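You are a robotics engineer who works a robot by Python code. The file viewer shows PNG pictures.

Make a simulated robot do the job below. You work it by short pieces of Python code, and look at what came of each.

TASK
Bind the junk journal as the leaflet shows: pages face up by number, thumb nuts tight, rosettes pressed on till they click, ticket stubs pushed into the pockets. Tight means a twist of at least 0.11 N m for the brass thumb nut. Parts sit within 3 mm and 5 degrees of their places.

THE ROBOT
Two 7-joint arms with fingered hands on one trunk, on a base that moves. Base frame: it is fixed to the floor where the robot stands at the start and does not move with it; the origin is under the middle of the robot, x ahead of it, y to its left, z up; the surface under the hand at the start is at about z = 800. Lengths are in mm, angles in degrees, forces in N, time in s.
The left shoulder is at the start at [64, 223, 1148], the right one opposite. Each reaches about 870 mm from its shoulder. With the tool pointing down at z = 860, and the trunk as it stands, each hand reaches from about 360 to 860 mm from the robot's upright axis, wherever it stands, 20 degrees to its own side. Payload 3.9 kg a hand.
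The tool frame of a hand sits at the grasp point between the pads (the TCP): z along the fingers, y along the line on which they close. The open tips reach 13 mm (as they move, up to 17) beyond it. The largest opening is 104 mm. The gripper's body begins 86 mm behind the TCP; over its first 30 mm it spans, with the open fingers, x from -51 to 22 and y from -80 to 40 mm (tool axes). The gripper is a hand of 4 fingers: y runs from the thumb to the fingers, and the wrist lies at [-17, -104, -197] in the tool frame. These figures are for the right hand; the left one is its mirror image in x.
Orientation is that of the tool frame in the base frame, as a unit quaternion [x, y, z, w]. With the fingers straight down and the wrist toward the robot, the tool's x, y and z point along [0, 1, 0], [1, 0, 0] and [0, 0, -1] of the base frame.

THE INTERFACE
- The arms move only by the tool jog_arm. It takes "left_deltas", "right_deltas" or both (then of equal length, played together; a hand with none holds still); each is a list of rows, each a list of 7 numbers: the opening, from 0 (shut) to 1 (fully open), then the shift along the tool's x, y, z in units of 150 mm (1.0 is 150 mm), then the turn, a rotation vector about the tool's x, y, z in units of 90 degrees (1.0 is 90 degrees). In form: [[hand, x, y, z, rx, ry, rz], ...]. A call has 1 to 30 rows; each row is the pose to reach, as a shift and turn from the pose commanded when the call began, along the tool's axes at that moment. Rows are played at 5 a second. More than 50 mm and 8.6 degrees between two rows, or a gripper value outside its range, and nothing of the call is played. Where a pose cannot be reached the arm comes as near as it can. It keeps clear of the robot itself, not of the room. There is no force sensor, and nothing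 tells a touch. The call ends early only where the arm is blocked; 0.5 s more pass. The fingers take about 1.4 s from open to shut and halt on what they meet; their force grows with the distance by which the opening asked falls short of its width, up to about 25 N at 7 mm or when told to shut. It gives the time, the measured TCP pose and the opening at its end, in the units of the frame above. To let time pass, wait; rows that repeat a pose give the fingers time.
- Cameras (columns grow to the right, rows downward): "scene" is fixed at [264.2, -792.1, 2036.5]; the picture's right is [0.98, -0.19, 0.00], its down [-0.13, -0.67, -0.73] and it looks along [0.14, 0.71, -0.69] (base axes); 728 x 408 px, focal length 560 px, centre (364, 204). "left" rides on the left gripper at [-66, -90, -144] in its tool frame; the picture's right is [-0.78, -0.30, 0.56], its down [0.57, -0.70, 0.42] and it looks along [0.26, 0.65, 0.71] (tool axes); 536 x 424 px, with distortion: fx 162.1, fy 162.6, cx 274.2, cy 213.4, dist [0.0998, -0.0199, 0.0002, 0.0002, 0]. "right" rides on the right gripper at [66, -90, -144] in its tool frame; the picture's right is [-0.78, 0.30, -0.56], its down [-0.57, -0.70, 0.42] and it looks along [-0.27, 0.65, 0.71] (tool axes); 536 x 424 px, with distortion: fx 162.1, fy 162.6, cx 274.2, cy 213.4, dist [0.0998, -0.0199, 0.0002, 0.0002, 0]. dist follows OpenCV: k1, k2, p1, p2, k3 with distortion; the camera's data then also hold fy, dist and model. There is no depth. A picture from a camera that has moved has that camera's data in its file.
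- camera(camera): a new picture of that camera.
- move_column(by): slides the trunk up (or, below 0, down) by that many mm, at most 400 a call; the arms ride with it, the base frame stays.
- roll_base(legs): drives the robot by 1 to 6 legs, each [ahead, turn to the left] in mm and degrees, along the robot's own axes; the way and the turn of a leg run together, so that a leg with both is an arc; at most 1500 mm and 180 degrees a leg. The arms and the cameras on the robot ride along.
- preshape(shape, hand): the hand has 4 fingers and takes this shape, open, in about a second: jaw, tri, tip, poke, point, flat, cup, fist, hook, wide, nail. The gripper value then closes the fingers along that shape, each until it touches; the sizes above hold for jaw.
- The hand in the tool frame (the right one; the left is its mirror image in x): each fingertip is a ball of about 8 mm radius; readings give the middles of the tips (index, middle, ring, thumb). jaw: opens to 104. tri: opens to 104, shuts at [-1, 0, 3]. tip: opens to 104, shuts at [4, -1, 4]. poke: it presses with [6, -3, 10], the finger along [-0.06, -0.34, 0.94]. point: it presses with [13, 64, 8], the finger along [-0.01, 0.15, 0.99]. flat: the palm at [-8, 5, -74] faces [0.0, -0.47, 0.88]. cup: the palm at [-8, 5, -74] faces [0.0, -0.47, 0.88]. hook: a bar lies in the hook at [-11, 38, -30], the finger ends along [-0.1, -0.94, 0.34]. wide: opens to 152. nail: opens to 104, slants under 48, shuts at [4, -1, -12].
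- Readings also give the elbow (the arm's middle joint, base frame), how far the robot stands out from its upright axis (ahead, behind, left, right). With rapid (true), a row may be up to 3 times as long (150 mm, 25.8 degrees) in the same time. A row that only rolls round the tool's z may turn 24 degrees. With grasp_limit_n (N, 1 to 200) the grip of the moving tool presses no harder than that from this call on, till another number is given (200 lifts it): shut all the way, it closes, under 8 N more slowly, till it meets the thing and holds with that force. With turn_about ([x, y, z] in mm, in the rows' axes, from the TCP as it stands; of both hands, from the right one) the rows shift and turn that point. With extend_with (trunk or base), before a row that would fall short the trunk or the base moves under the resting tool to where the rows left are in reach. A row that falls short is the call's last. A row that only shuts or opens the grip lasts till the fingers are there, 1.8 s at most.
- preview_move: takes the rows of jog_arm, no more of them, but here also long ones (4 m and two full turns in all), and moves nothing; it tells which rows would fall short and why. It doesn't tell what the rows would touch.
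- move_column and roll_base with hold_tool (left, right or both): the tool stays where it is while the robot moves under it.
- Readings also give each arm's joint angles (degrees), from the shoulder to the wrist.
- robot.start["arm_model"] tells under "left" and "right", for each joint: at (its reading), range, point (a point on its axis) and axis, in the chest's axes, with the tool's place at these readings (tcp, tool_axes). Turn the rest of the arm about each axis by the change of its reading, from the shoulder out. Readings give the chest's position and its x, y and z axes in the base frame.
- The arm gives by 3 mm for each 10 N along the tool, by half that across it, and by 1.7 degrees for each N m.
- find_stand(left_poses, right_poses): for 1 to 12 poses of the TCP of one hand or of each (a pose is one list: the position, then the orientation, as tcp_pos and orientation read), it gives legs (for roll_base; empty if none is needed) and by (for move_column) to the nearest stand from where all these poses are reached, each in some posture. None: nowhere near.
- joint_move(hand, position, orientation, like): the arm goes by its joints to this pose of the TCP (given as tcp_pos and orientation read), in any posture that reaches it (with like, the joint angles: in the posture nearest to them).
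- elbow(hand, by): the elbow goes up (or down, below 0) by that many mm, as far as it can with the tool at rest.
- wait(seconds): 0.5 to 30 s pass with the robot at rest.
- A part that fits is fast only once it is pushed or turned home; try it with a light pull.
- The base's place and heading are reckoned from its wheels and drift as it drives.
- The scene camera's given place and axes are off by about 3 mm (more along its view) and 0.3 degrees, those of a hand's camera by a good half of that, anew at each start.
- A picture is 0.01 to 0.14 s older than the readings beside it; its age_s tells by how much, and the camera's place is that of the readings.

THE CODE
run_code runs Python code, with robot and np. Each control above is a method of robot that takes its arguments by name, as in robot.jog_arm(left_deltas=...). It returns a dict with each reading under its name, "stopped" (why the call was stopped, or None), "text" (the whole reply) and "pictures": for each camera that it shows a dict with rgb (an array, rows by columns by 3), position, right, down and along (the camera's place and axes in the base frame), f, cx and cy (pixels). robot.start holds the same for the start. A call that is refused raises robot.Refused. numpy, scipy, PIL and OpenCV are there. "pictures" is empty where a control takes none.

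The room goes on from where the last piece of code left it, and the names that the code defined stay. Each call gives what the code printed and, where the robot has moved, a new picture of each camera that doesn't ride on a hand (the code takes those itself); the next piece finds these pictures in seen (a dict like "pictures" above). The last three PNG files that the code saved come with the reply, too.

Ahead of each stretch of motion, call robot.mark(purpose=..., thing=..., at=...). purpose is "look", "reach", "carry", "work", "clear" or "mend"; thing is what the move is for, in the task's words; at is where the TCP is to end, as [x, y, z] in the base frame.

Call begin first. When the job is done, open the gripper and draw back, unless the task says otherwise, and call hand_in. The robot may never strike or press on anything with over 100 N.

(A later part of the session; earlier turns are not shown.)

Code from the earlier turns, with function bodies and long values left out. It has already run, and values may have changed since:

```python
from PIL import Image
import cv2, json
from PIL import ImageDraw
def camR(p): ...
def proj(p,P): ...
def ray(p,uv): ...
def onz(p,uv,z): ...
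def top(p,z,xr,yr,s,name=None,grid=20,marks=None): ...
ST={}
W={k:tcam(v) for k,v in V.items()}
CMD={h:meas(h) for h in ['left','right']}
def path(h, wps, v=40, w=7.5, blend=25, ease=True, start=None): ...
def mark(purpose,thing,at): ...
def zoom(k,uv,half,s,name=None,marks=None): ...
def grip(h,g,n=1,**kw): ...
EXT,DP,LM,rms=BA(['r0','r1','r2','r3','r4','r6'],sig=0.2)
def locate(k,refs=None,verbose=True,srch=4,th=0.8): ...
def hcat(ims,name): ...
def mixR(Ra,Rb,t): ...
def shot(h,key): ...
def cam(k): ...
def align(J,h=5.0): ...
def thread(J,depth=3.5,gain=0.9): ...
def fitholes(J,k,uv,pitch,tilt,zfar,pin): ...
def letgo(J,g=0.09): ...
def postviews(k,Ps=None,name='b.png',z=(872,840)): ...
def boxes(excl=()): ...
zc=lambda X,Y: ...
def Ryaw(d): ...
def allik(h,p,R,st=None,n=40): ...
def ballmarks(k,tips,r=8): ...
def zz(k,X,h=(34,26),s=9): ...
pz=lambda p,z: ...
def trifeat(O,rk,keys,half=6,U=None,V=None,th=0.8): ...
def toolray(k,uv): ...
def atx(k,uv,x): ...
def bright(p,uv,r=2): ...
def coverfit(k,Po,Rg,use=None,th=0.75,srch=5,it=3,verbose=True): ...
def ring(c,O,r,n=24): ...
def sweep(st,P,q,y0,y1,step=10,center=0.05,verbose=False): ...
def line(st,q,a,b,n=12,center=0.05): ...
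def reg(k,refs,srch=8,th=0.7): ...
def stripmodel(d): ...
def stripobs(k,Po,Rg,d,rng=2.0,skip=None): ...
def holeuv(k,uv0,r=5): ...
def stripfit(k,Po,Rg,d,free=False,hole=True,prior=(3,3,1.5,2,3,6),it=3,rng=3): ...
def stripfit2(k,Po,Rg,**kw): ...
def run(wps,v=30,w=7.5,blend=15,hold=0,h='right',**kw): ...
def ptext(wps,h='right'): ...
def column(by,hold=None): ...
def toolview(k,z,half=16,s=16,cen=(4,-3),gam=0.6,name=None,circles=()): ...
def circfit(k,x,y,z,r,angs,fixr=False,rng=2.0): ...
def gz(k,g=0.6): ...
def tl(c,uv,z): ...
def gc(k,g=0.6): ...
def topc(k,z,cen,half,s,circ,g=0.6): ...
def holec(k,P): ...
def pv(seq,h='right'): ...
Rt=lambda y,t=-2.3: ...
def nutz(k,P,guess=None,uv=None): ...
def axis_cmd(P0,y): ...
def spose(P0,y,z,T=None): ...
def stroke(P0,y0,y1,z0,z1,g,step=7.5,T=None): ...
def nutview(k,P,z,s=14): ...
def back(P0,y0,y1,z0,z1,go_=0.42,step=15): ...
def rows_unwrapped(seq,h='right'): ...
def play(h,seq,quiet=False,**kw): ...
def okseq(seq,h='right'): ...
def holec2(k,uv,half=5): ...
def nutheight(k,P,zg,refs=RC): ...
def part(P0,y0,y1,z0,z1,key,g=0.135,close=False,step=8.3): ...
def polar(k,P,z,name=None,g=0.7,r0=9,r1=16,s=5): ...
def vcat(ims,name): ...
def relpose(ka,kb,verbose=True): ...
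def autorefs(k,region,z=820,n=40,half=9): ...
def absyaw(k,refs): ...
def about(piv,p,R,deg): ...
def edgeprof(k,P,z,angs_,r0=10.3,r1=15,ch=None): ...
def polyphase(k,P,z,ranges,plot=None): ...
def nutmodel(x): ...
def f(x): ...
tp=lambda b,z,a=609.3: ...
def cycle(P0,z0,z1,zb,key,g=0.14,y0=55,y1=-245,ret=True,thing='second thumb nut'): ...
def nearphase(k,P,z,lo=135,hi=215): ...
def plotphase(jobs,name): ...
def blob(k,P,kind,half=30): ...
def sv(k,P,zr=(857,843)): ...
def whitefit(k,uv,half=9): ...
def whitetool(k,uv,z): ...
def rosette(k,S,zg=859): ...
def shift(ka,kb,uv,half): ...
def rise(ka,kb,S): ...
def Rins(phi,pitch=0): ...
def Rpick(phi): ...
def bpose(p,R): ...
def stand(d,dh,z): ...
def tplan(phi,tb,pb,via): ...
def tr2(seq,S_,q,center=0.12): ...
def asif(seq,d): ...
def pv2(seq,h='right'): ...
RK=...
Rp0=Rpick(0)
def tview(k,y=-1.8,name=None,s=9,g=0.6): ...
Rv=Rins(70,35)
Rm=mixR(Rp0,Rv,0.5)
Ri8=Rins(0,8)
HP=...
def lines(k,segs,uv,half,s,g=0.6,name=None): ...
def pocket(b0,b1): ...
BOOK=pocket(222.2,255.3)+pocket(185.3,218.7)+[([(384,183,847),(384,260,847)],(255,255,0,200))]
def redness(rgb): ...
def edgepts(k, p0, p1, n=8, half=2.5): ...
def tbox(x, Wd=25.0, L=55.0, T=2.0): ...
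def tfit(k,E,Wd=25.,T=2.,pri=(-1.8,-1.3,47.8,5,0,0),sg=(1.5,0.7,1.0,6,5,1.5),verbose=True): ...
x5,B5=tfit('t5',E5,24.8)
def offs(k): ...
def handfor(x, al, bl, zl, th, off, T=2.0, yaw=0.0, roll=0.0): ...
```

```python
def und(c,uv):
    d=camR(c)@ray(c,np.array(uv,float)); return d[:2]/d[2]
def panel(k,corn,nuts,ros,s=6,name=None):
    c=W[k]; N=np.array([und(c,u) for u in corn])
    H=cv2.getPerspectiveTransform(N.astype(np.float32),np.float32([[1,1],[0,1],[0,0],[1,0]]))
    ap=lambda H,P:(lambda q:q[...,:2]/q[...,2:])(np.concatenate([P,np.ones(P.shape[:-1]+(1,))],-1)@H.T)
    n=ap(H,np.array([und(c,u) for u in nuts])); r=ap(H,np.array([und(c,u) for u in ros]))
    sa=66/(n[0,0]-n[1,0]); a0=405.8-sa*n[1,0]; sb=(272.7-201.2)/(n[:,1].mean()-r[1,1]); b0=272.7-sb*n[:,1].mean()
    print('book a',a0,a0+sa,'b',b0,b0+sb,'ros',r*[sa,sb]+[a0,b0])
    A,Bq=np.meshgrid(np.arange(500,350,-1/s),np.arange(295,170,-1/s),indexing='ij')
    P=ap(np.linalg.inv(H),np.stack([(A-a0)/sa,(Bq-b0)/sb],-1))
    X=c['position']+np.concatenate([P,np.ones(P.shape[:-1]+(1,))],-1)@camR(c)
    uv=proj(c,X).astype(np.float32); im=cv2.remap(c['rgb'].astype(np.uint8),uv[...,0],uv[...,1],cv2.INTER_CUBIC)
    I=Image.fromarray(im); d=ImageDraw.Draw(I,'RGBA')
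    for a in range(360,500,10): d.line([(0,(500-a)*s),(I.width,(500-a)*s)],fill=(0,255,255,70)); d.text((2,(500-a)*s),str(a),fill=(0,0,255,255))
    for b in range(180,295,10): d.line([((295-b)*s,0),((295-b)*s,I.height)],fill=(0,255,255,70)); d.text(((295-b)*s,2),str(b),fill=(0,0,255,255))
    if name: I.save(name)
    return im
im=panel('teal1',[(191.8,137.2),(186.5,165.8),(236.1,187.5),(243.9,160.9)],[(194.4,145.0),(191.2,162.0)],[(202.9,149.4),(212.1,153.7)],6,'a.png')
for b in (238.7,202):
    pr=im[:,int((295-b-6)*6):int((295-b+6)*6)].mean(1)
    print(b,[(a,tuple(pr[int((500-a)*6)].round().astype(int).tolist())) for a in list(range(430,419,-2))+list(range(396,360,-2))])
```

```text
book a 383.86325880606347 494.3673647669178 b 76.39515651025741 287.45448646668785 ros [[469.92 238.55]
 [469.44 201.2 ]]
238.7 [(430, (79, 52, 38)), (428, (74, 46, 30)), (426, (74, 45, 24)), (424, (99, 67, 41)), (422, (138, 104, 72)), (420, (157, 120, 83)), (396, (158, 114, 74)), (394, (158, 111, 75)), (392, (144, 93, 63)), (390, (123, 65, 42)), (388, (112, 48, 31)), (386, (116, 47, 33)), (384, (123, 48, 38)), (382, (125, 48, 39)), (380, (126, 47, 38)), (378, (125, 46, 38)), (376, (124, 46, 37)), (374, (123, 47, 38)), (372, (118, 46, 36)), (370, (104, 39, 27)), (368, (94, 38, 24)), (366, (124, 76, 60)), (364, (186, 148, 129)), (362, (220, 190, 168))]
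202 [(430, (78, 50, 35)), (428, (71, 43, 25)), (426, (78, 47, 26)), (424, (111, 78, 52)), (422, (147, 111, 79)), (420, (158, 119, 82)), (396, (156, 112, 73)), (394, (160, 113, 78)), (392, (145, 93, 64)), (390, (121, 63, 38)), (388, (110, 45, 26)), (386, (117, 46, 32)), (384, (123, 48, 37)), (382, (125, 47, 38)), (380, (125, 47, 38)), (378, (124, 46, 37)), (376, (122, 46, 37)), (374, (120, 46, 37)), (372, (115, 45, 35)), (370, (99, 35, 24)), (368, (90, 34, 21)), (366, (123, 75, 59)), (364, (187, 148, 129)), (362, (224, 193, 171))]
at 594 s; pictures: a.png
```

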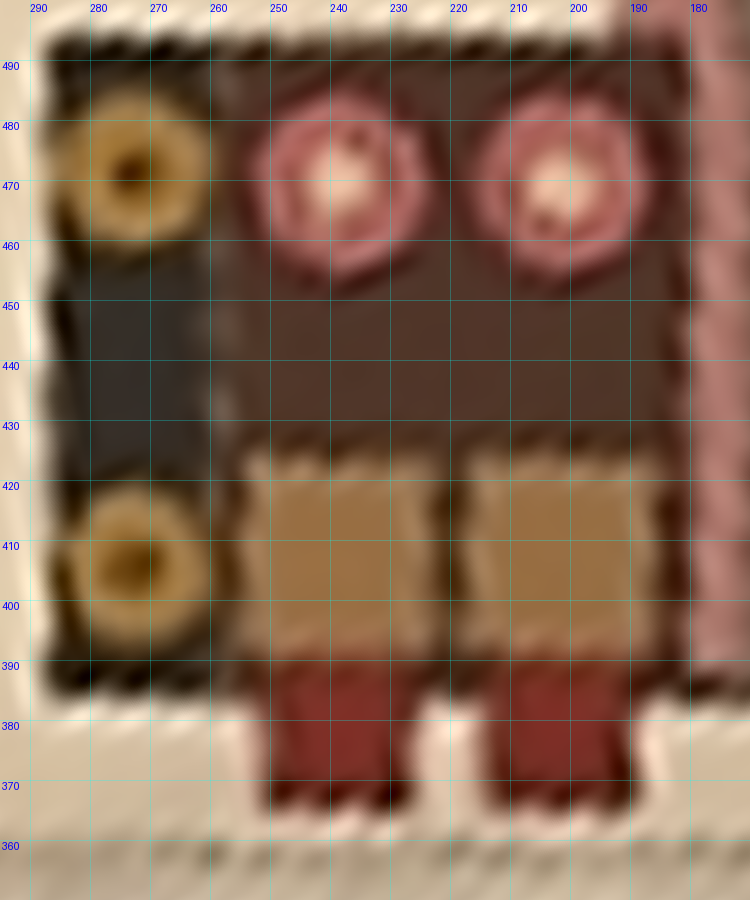

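```python
p,R=CMD['right']
mark('clear','ticket stub',[335,234,880])
run([(p+[-18,0,0],R,0.0),(np.array([336,234,858.]),R,0.06),(np.array([335,234,880.]),Ri8,0.2)],v=14,w=4,blend=4)
shot('right','t11'); c=locate('t11',RK,th=0.6); print(c['tcp'],offs('t11')[0])
zoom(gz('t11',0.6),(252,236),(40,32),13,'a.png')
top(gc('t11',0.6),848.5,(350,430),(180,265),10,'b.png',5)
```

```text
right tcp [333.14 235.46 881.6 ] meas-cmd [-1.86  1.46  1.6 ] rot [-0.11  0.14 -0.28] gap 20.3 q [ 116.   25.  -99.  114. -111.   84.  130.] chest z 1067.9 t 595.6
locate [ 0.25  1.83  0.22  0.03 -0.    0.15] {'r1': (-0.42, -0.2), 'r2': (0.02, 0.0), 'pk': (0.07, 0.34), 'pkc': (1.0, 0.8)}
[332.97 237.43 881.21] [-2.03  3.43  1.21]
at 596 s; pictures: scene, a.png, b.png
```

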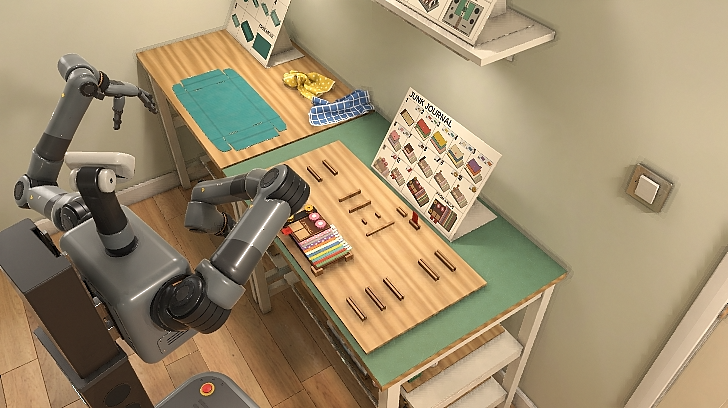

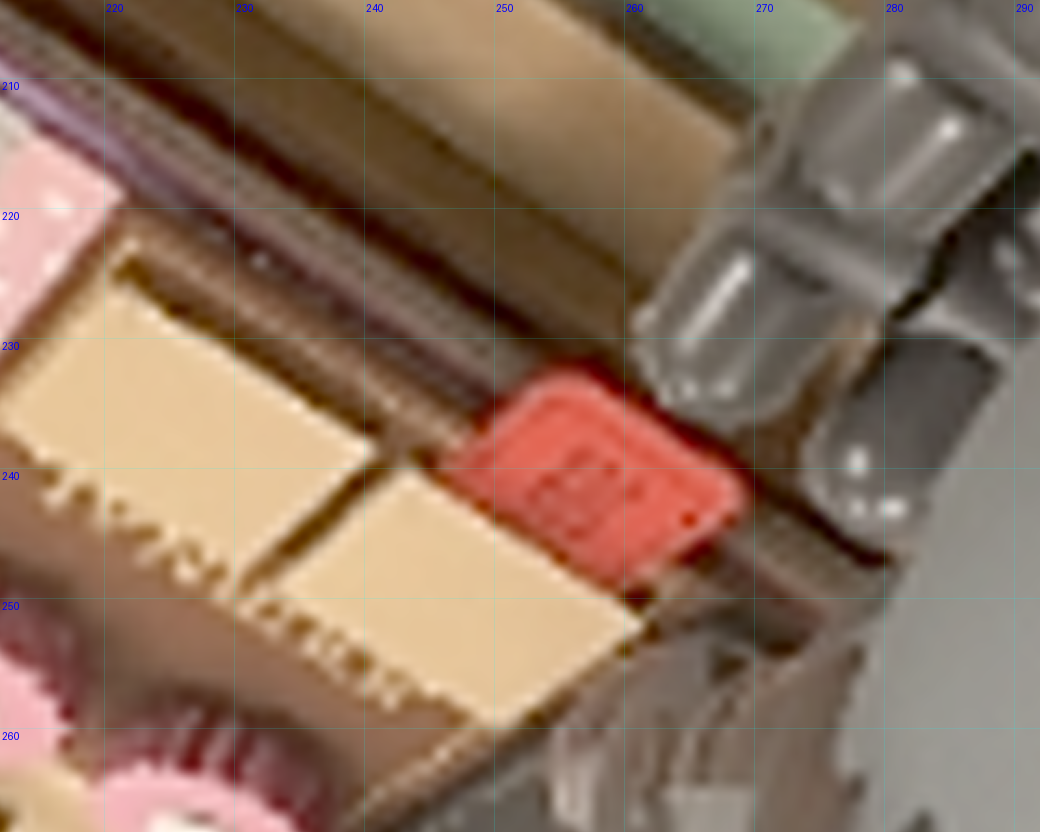

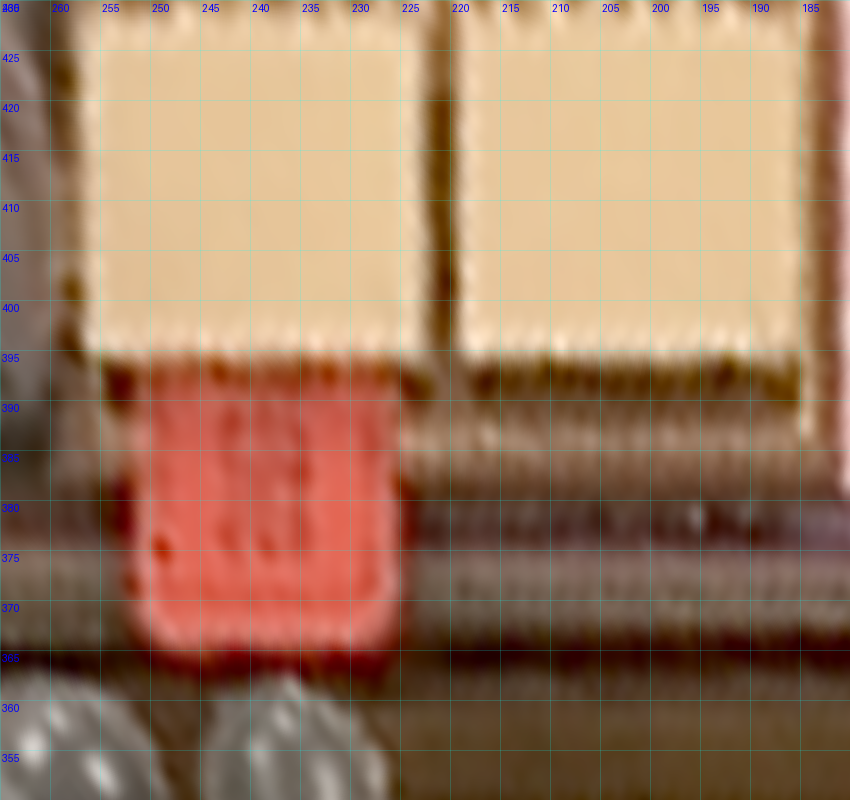

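```python
w=[(np.array([345,230,908.]),Ri8,0.2),(np.array([470,190,950.]),Rv,0.2),(np.array([600,130,950.]),Rm,0.2),(np.array([716,80,922.]),mixR(Rp0,Rm,0.06),0.2),(np.array([727,75.6,888.]),Rp0,0.2)]
seq=path('right',w,40,8,20); print(len(seq),pv2(seq))
lo=[]
for p,R,g in seq:
    Q=p+HP[2:]@R.T; m=Q[:,0]>345
    lo.append((int(p[0]),int(np.where(m,Q[:,2],9999).min()),int(Q[:,0].max())))
print(lo)
assert okseq(seq) and len(seq)<=30
mark('reach','ticket stub',[727,75.6,861])
play('right',seq)
shot('right','s1')
hcat([tview(k,-1.8) for k in ['t1','s1']],'a.png')
hcat([zoom(gz(k,0.6),(252,262),(32,26),10) for k in ['t1','s1']],'b.png')
zoom(gz('s1',0.7),(268,212),(268,212),2,'c.png')
```

```text
30 every row is in reach
[(343, 886, 349), (359, 888, 366), (372, 891, 379), (385, 885, 393), (398, 881, 407), (412, 886, 420), (425, 890, 433), (438, 894, 462), (451, 897, 500), (465, 900, 537), (480, 902, 570), (493, 905, 594), (507, 908, 615), (521, 912, 634), (535, 917, 650), (548, 922, 663), (562, 927, 673), (576, 931, 680), (590, 932, 685), (603, 931, 687), (616, 928, 690), (629, 925, 706), (642, 923, 720), (655, 920, 732), (668, 918, 742), (681, 916, 751), (694, 915, 761), (707, 913, 769), (722, 894, 778), (727, 880, 782)]
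right tcp [724.84  77.1  889.6 ] meas-cmd [-2.16  1.5   1.6 ] rot [-0.22  0.13 -0.03] gap 20.5 q [  92.   46.  -97.   43.  -88.   52. -146.] chest z 1070.6 t 602.1
at 602 s; pictures: scene, a.png, b.png, c.png
```

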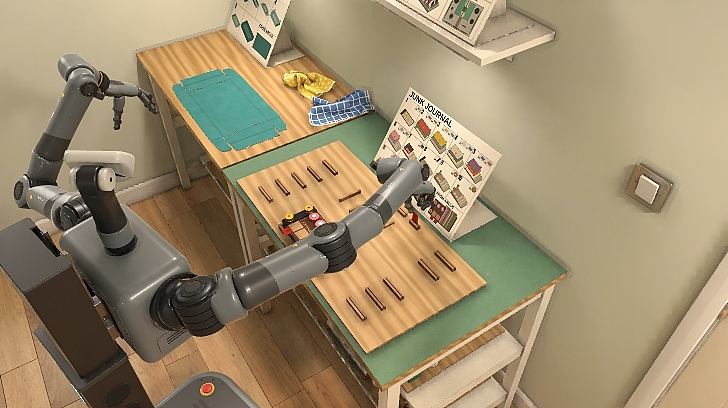

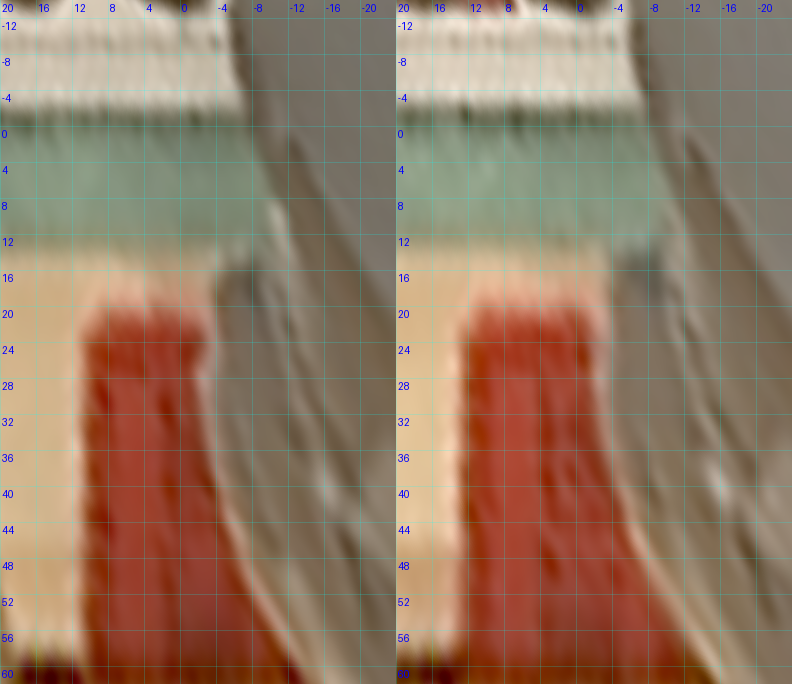

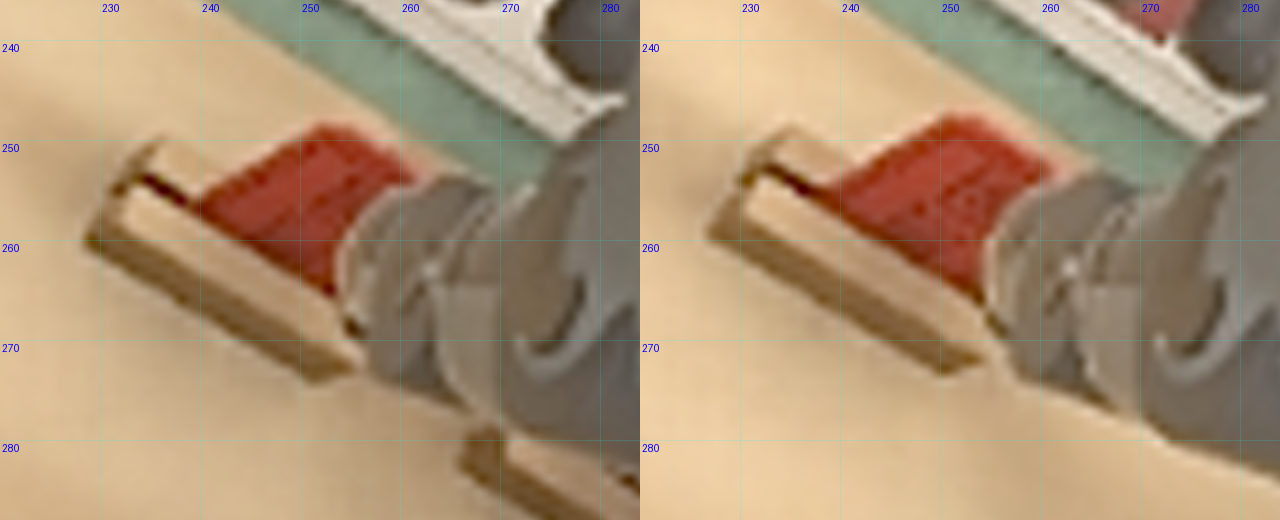

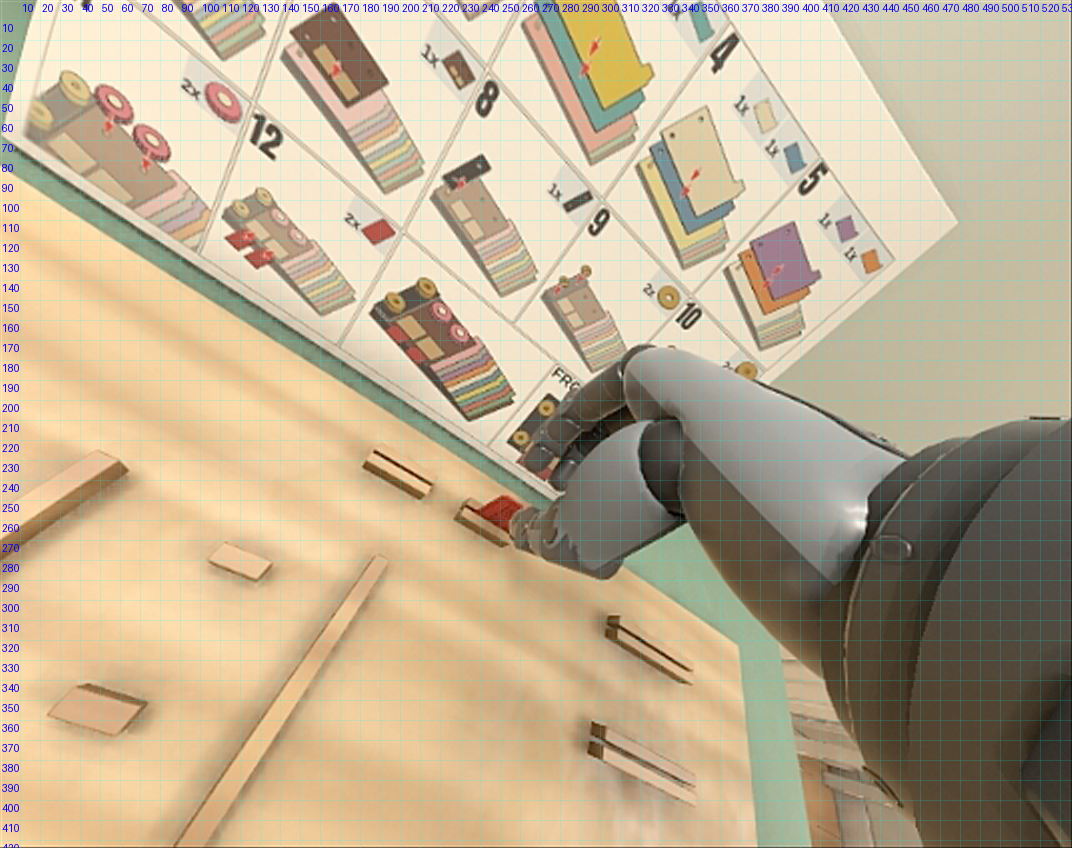

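```python
run([(np.array([727.8,76.7,875.]),Rp0,0.2),(np.array([727.8,76.7,861.2]),Rp0,0.2)],v=10,w=4,blend=3)
shot('right','s2')
hcat([tview(k,-1.8) for k in ['t2','s2']],'a.png')
grip('right',0.0)
shot('right','s3')
mark('carry','ticket stub (into the right pocket)',[370,198,848])
run([(np.array([727.8,76.7,882.]),Rp0,0),(np.array([727.5,76.7,904.]),Rp0,0)],v=12,w=4,blend=0)
print(ST['right_fingertips'])
shot('right','s4')
hcat([tview(k,-1.8) for k in ['s3','s4','t4']],'b.png')
hcat([zoom(gz(k,0.6),(262,255),(26,26),10) for k in ['s3','s4','t4']],'c.png')
```

```text
right tcp [725.71  76.85 863.1 ] meas-cmd [-2.09  0.15  1.9 ] rot [-0.06  0.1  -0.03] gap 20.5 q [  91.   45. -100.   43.  -86.   48. -145.] chest z 1070.7 t 603.2
right tcp [725.01  77.25 862.9 ] meas-cmd [-2.79  0.55  1.7 ] rot [-0.06  0.1  -0.03] gap 0.0 q [  91.   45. -100.   43.  -86.   48. -145.] chest z 1070.7 t 604.5
[[7.3, 4.6, 4.4], [-11.1, 4.6, 4.2], [-29.9, -6.7, -54.3], [-0.3, -7.8, 3.1]]
right tcp [724.98  75.86 905.  ] meas-cmd [-2.52 -0.84  1.  ] rot [-0.06  0.1  -0.12] gap 0.0 q [  94.   47.  -98.   43.  -86.   52. -146.] chest z 1070.7 t 605.9
[[7.3, 4.6, 4.4], [-11.4, 5.3, 2.8], [-29.7, -5.1, -64.0], [-0.8, -7.7, 2.6]]
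at 606 s; pictures: scene, a.png, b.png, c.png
```

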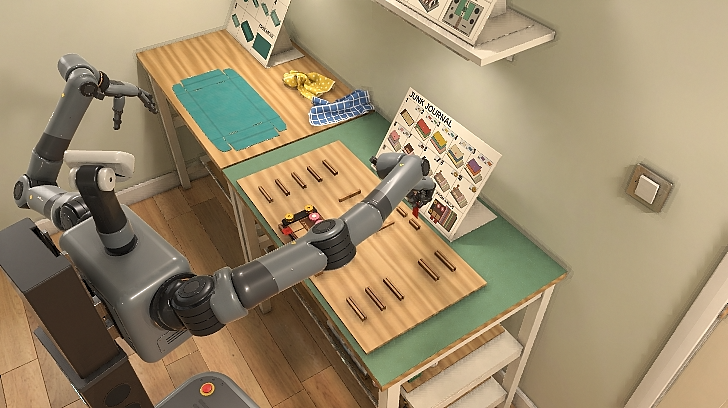

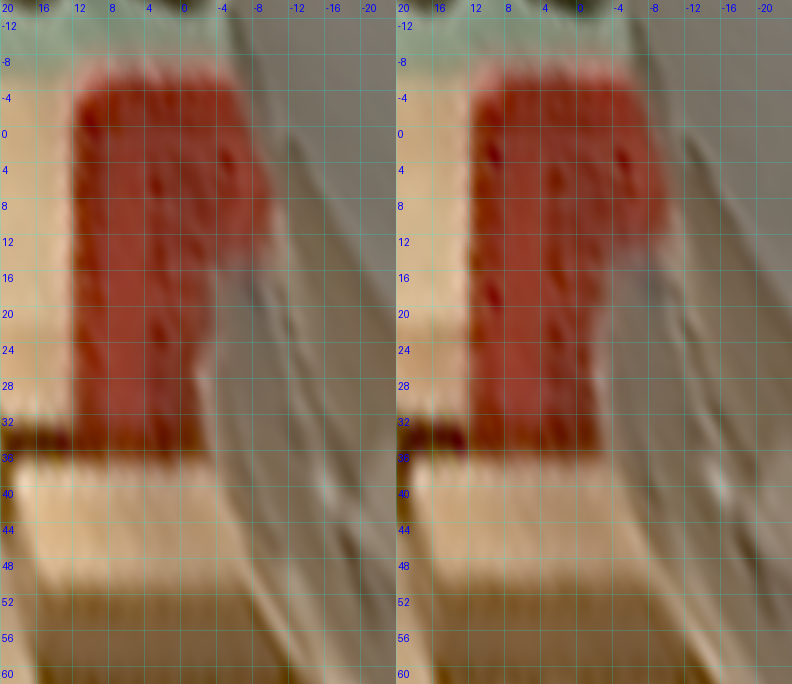

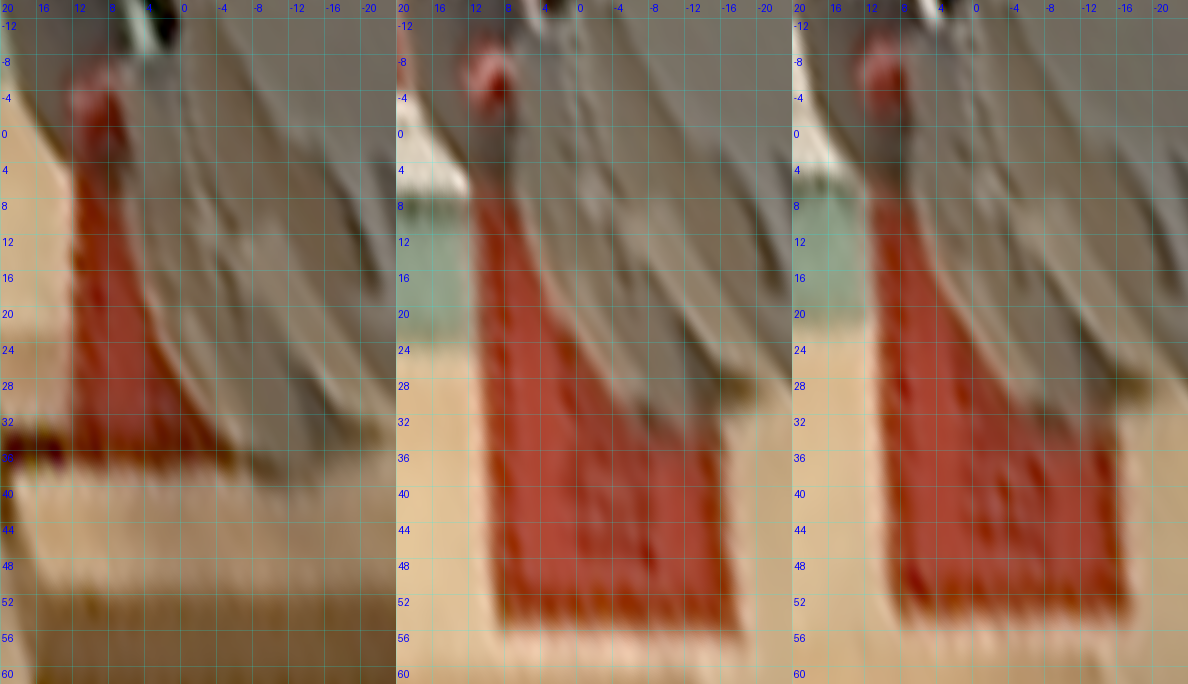

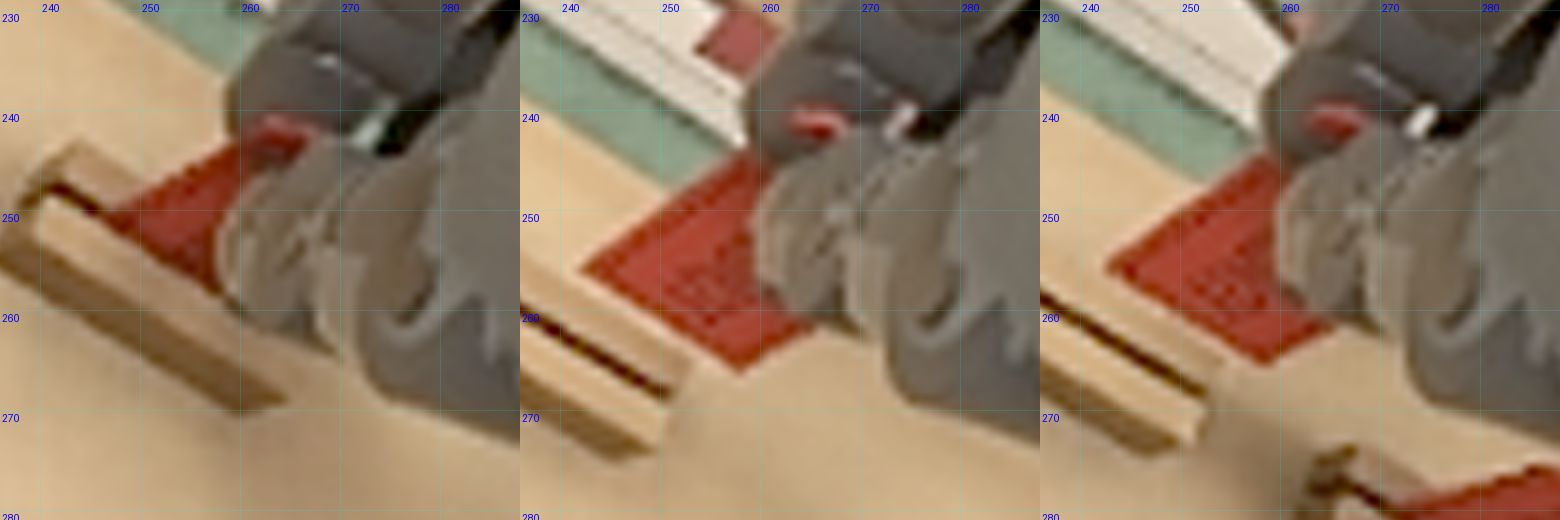

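```python
xs=x5.copy(); xs[2]=49.6
OF=(np.array([-1.7,2.7,2.0]),offs('t7')[1])
ph,Rh=handfor(xs,384,202,855,5,OF); print(ph)
w=[(np.array([715,80,922.]),mixR(Rp0,Rm,0.1),0),(np.array([600,130,950.]),Rm,0),(np.array([470,175,950.]),Rv,0),(np.array([342,197,905.]),Rh,0),(ph,Rh,0)]
seq=path('right',w,40,8,20); print(len(seq),pv2(seq))
lo=[]
for p,R,g in seq:
    Q=p+HP@R.T; m=Q[:,0]>345
    lo.append((int(p[0]),int(p[2]),int(np.where(m,Q[:,2],9999).min())))
print(lo)
assert okseq(seq) and len(seq)<=30
play('right',seq)
print(ST['right_fingertips'])
shot('right','s5')
RK2=RK+[('pk2','t11',np.array([391,186,851.5]),4),('pk3','t11',np.array([425,186,851.5]),4),('r2b','t11',np.array([470.2,201.2,859.3]),9)]
c=locate('s5',RK,th=0.6); print(c['tcp'],offs('s5')[0])
lines('s5',BOOK,(250,255),(40,30),13,0.6,'a.png')
zoom(gz('s5',0.6),(250,255),(40,30),13,'b.png')
```

```text
[336.19 197.79 857.54]
30 every row is in reach
[(719, 915, 867), (706, 924, 876), (692, 927, 879), (678, 930, 884), (665, 934, 889), (651, 937, 894), (638, 940, 900), (624, 944, 906), (610, 947, 913), (597, 949, 919), (583, 950, 923), (569, 950, 926), (555, 950, 925), (541, 950, 920), (528, 950, 914), (514, 950, 910), (500, 950, 906), (486, 950, 903), (472, 949, 901), (457, 945, 899), (443, 940, 896), (429, 935, 892), (416, 931, 889), (402, 926, 885), (388, 921, 888), (375, 916, 883), (361, 911, 888), (347, 906, 890), (338, 873, 866), (336, 857, 850)]
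right tcp [334.12 198.31 858.3 ] meas-cmd [-2.07  0.52  0.76] rot [-0.04  0.07  0.08] gap 0.0 q [ 115.   29. -103.  118. -110.   81.  128.] chest z 1068.6 t 612.3
[[7.3, 4.6, 4.4], [-11.3, 5.0, 2.8], [-30.0, -4.5, -64.4], [0.1, -5.7, 2.0]]
locate [-0.32  1.78  0.3   0.03  0.    0.18] {'r1': (-0.34, -0.19), 'r2': (0.11, 0.05), 'pk': (0.07, 0.34)}
[333.92 200.29 859.11] [-2.27  2.5   1.57]
at 612 s; pictures: scene, a.png, b.png
```

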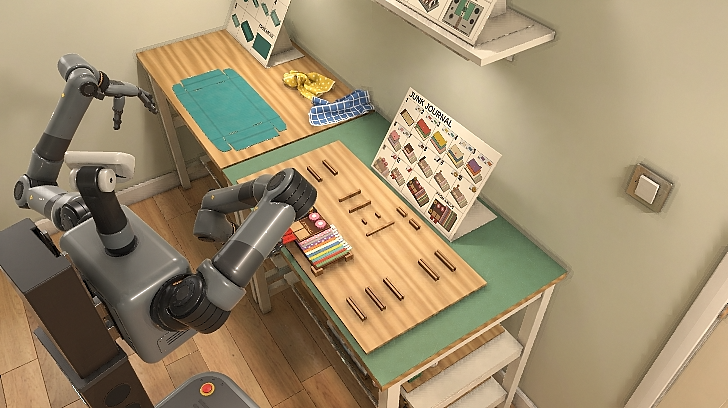

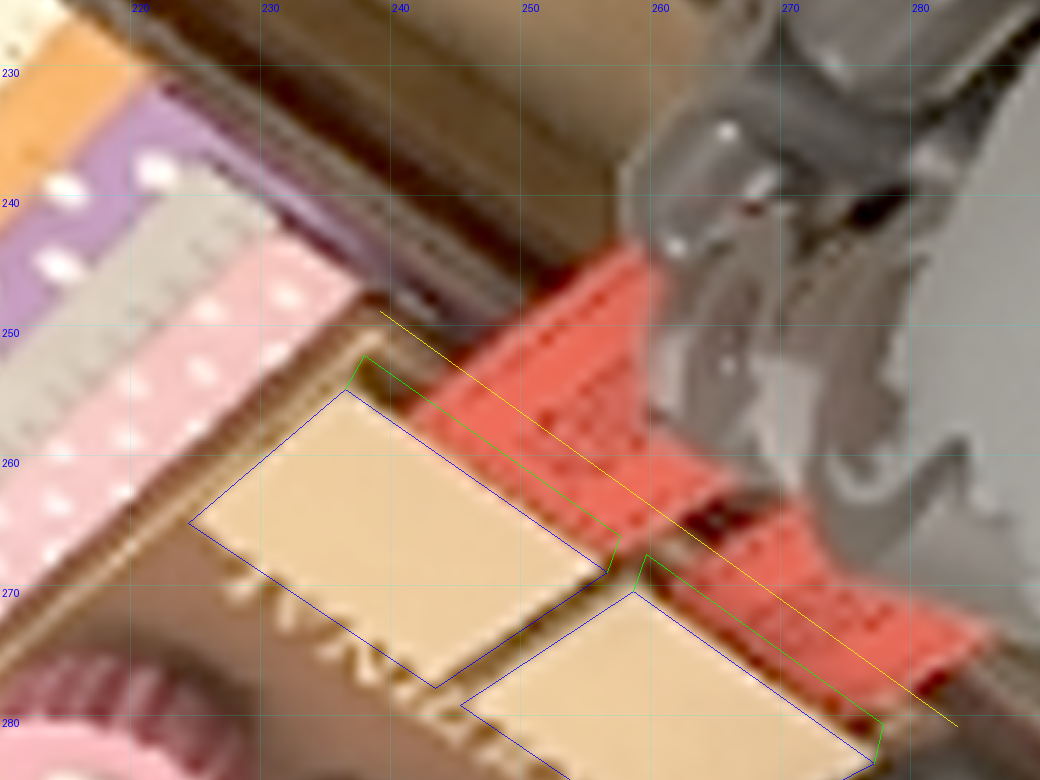

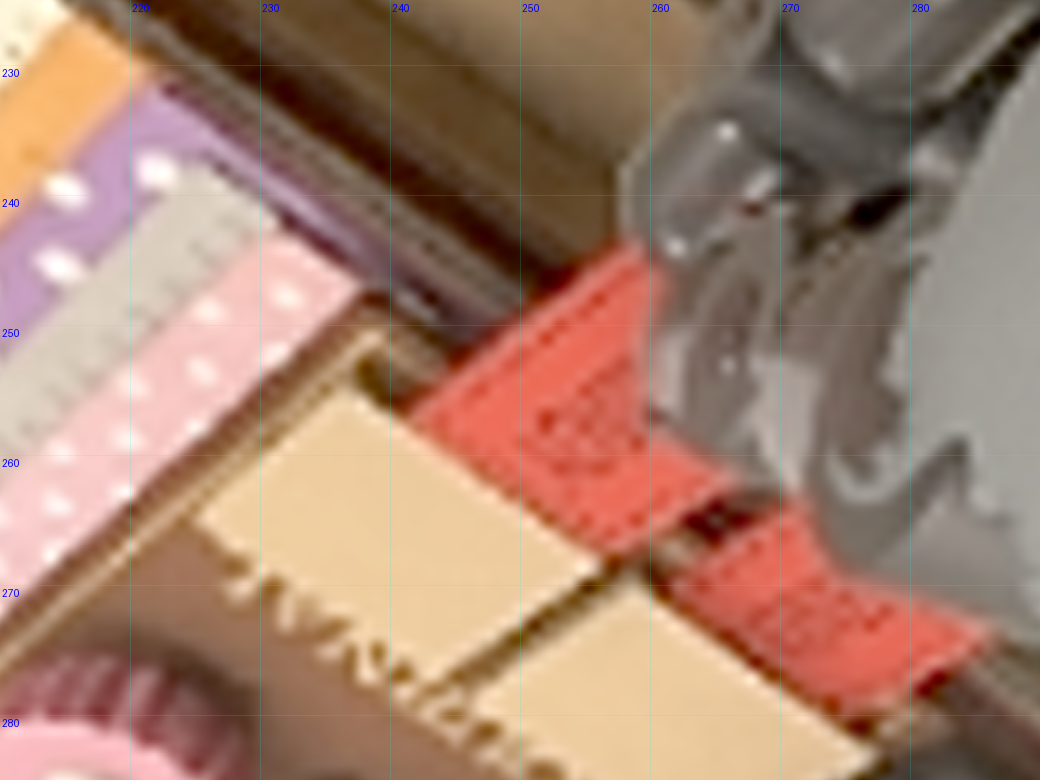

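```python
Es={'Rb':edgepts('s5',(243.5,255),(255.5,245),8),'F':edgepts('s5',(243.5,258.7),(254.5,266.5),8,2.0),'Lt':edgepts('s5',(259.5,266.6),(265,263),4,2.0)}
E5b={'Rb':edgepts('t5',(243.5,255),(255.5,245),8),'F':edgepts('t5',(243.5,258.7),(254.5,266.5),8,2.0),'Lt':edgepts('t5',(259.5,266.6),(265,263),4,2.0)}
Es4={'Rb':edgepts('s4',(243.5,254.5),(256.5,244.8),8),'F':edgepts('s4',(243.5,257),(256,264.7),8),'Lt':edgepts('s4',(260,264.8),(264,262.3),3)}
tfit('s4',Es4,24.8,pri=(-1.8,-1.3,49.5,5,0,0))
xs5,Bs=tfit('s5',Es,24.8,pri=(-1.8,-1.3,49.5,5,0,0))
tfit('t5',E5b,24.8)
hcat([zoom(gz(k,0.7),(255,256),(20,18),18,None,np.vstack(list(E.values()))) for k,E in (('t5',E5b),('s5',Es))],'a.png')
```

```text
s4 x [-1.99 -1.16 49.35  2.99  1.21 -0.7 ] rms 0.08882282101199462
  lead bottom corners [722.47  85.51 854.55] [721.9   60.72 854.9 ]  rear [725.44  86.22 909.47] [724.87  61.43 909.81]
s5 x [-1.22 -1.08 49.39  7.32  3.67 -0.96] rms 0.11415940536884406
  lead bottom corners [383.38 189.8  854.67] [383.05 214.6  854.71]  rear [328.57 189.06 859.16] [328.24 213.86 859.2 ]
t5 x [-1.46 -1.25 47.83  6.73  3.56 -0.15] rms 0.19255517581917403
  lead bottom corners [382.78 227.84 860.95] [382.92 252.58 862.54]  rear [327.79 228.07 862.22] [327.93 252.82 863.81]
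at 612 s; pictures: a.png
```

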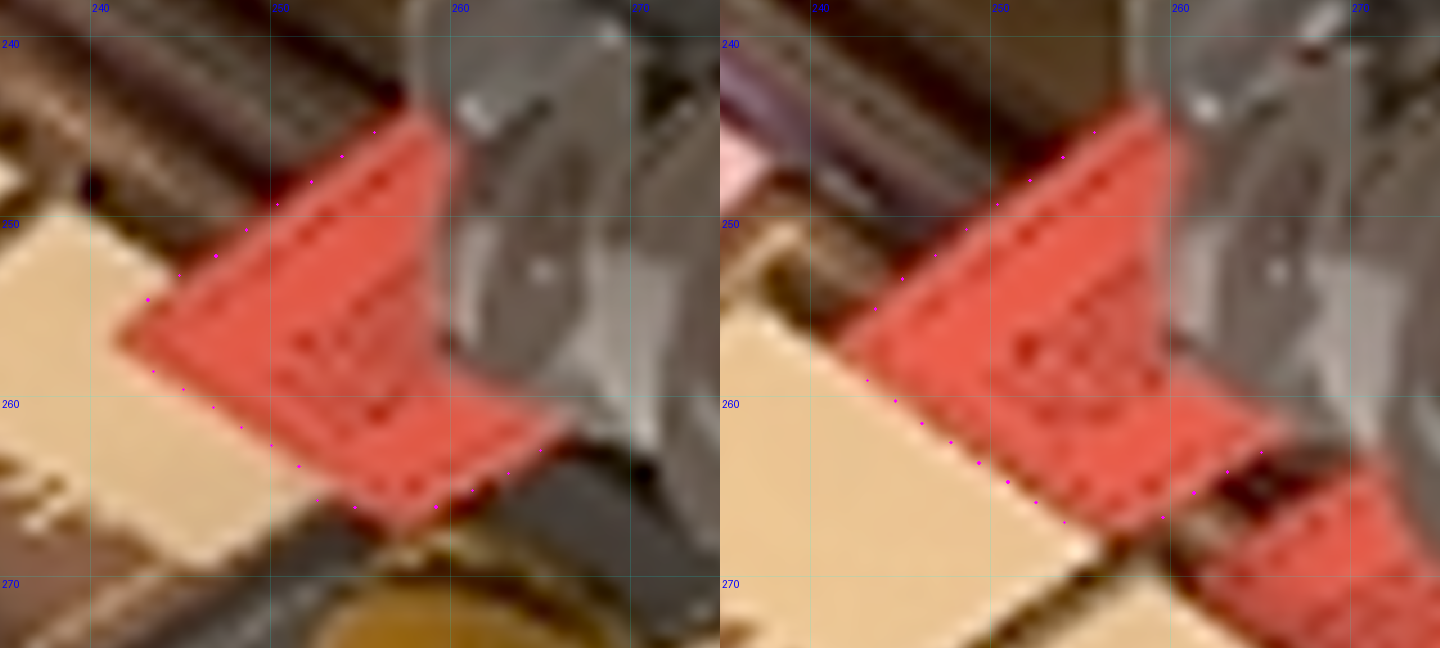

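```python
xs=(xs5+np.r_[x5[:2],49.6,x5[3:]])/2; print(xs)
OF=(np.array([-1.8,2.6,1.9]),offs('s5')[1])
mark('work','ticket stub (push into the right pocket)',[372,198,846])
wp=[handfor(xs,al,202,zl,th,OF)+(0,) for al,zl,th in ((386,849,5),(388,845.8,5),(396,845.9,4.5),(404,846.4,2.5))]
for q in wp: print(q[0])
run(wp,v=3.5,w=3,blend=0)
print(ST['right_fingertips'])
shot('right','s6'); c=locate('s6',RK,th=0.6); print(c['tcp'],offs('s6')[0])
lines('s6',BOOK,(250,252),(40,30),13,0.6,'a.png')
hcat([zoom(gz(k,0.6),(256,252),(20,20),14) for k in ('t7','s6')],'b.png')
```

```text
[-1.33 -1.17 49.5   7.08  3.55 -0.52]
[338.4  198.03 851.72]
[340.4  198.03 848.52]
[348.36 198.03 848.19]
[356.24 198.03 846.96]
right tcp [348.71 198.59 848.7 ] meas-cmd [-7.53  0.57  1.74] rot [-0.17  0.11  0.25] gap 0.0 q [ 114.   27. -105.  116. -114.   81.  129.] chest z 1070.0 t 614.4
[[6.9, 3.2, 3.6], [-11.3, 3.0, 2.8], [-30.0, -4.5, -64.4], [0.0, -2.6, 0.9]]
Traceback (most recent call last):
  File "code322", line 8, in <module>
    shot('right','s6'); c=locate('s6',RK,th=0.6); print(c['tcp'],offs('s6')[0])
                          ~~~~~~^^^^^^^^^^^^^^^^
  File "code27", line 27, in locate
    dp=least_squares(f,dp).x; c=adj(W[k],EXT,dp)
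       ~~~~~~~~~~~~~^^^^^^
  File "code27", line 25, in f
    e=((proj(adj(W[k],EXT,x),X)-U)/0.15).ravel(); e=np.sign(e)*np.sqrt(2*np.log1p(e*e/2))
        ~~~~^^^^^^^^^^^^^^^^^^^
  File "code3", line 12, in proj
    P=np.asarray(P,float); q=(P-p['position'])@camR(p).T
                              ~^~~~~~~~~~~~~~
ValueError: operands could not be broadcast together with shapes (0,) (3,)
at 614 s; pictures: scene
```

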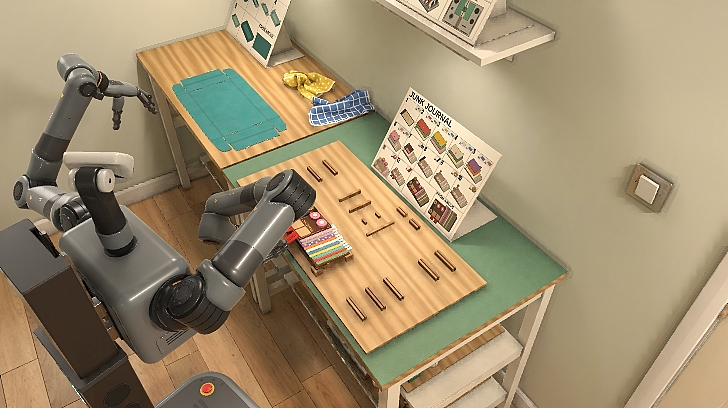

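```python
DP['s6']=DP['s5'].copy()
lines('s6',BOOK,(250,252),(44,34),12,0.6,'a.png')
hcat([zoom(gz(k,0.7),(220,235),(110,80),4) for k in ('s5','s6')],'b.png')
shot('scene','sc_s6')
zoom('sc_s6',(315,240),(50,40),10,'c.png')
```

```text
at 615 s; pictures: a.png, b.png, c.png
```

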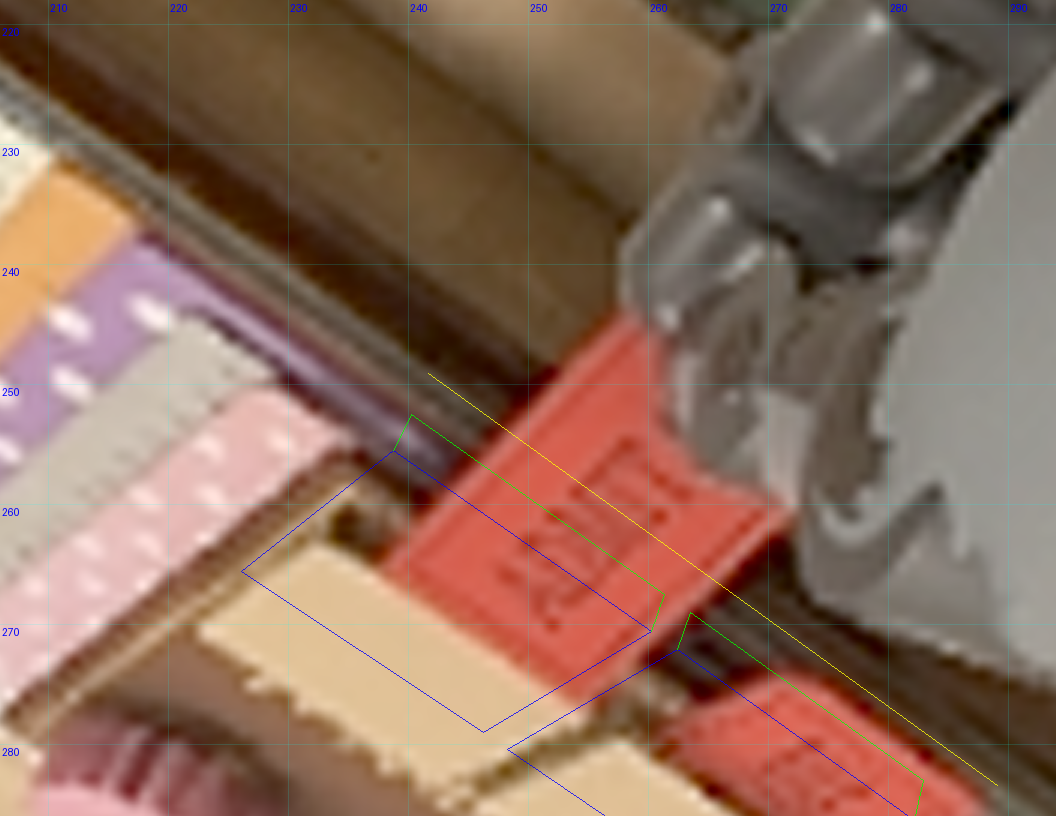

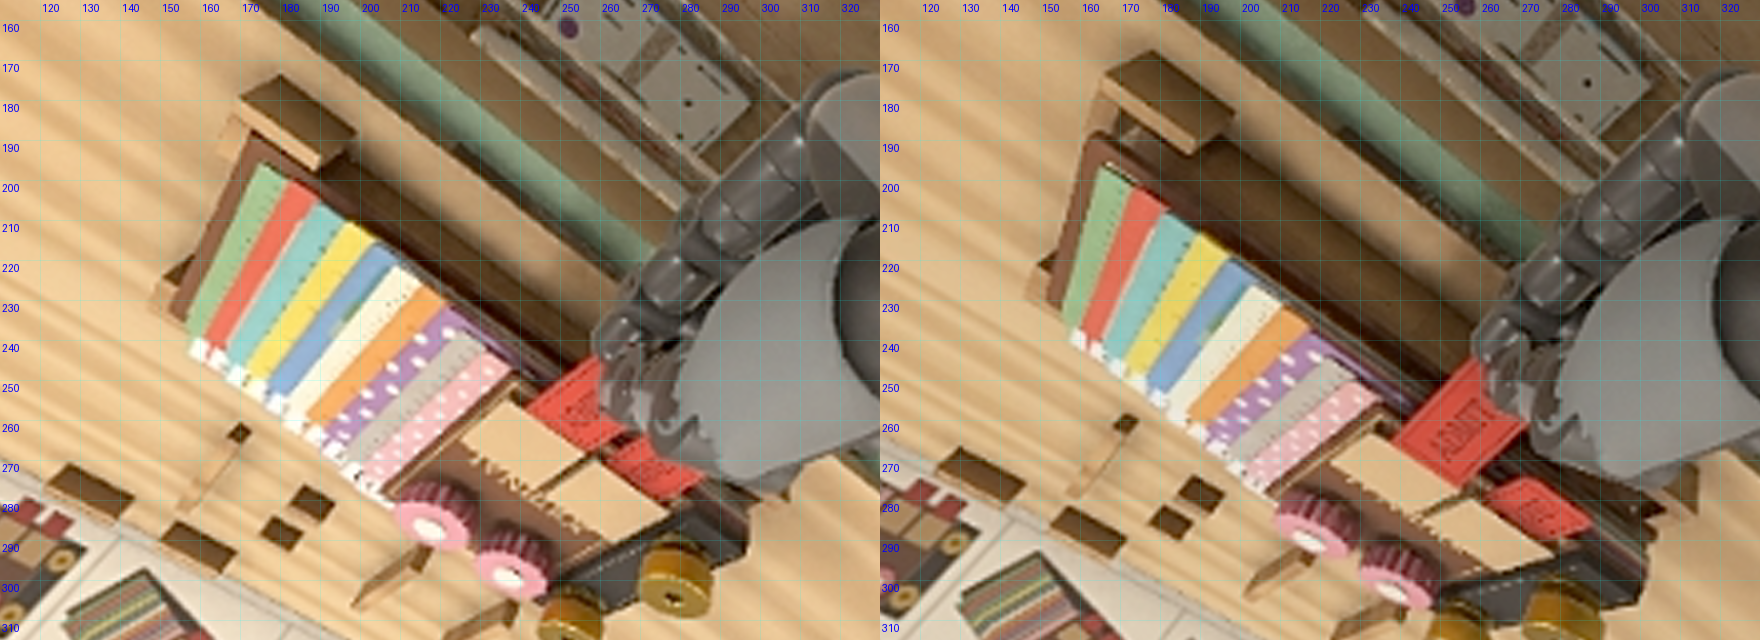

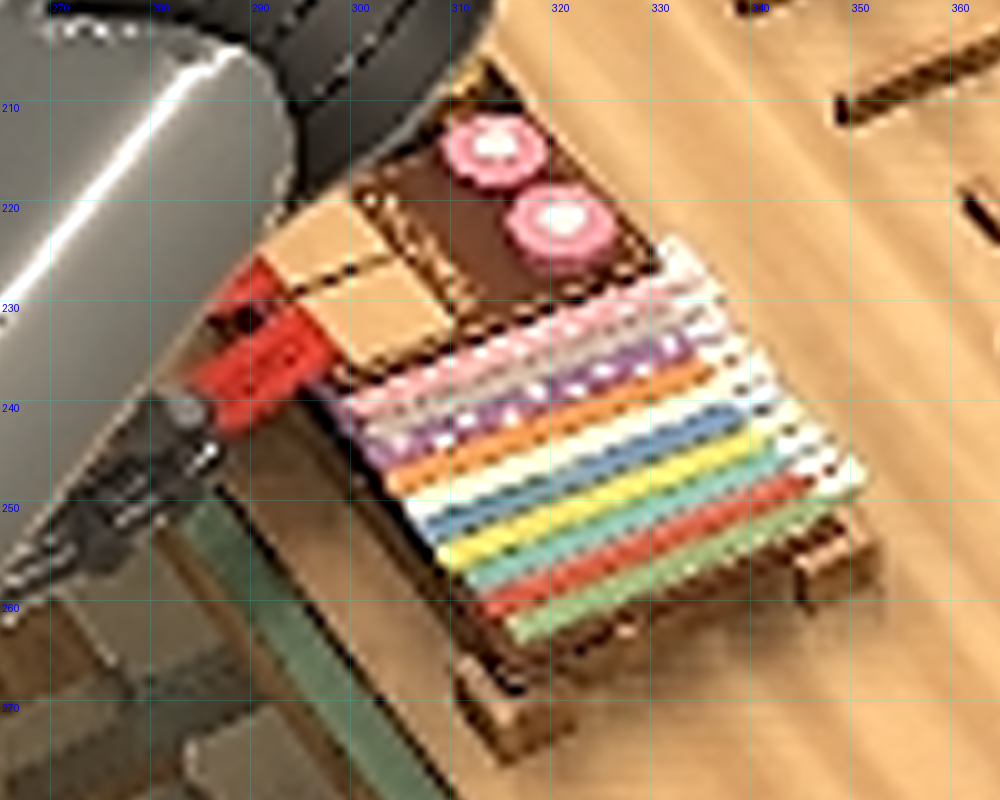

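```python
c5=cam('s5')
BR=[('j',(180,183),826,8),('k1',(132,276),822,8),('k2',(160,289),822,8),('q1',(188,281),820,6),('q2',(170,264),820,5),('rl',(205,301),820,6)]
RB=[(n,'s5',onz(c5,np.array(uv,float),z),h) for n,uv,z,h in BR]
DP['s6']=DP['s5'].copy()
c=locate('s6',RB,th=0.6); print(c['tcp'],offs('s6')[0])
hcat([zoom(gz(k,0.7),(245,275),(45,40),10) for k in ('s5','s6')],'a.png')
hcat([zoom(gz(k,0.7),(175,210),(40,45),10) for k in ('s5','s6')],'b.png')
zoom(gz('s6',0.6),(248,268),(20,16),26,'c.png')
```

```text
locate [-0.52  0.4  -0.09 -0.01  0.01  0.33] {'j': (-0.0, -0.06), 'k1': (1.07, 1.13), 'k2': (0.33, 0.69), 'q2': (-0.55, 0.46), 'rl': (-0.01, -0.1)}
[347.58 199.94 848.05] [-8.66  1.91  1.09]
at 615 s; pictures: a.png, b.png, c.png
```

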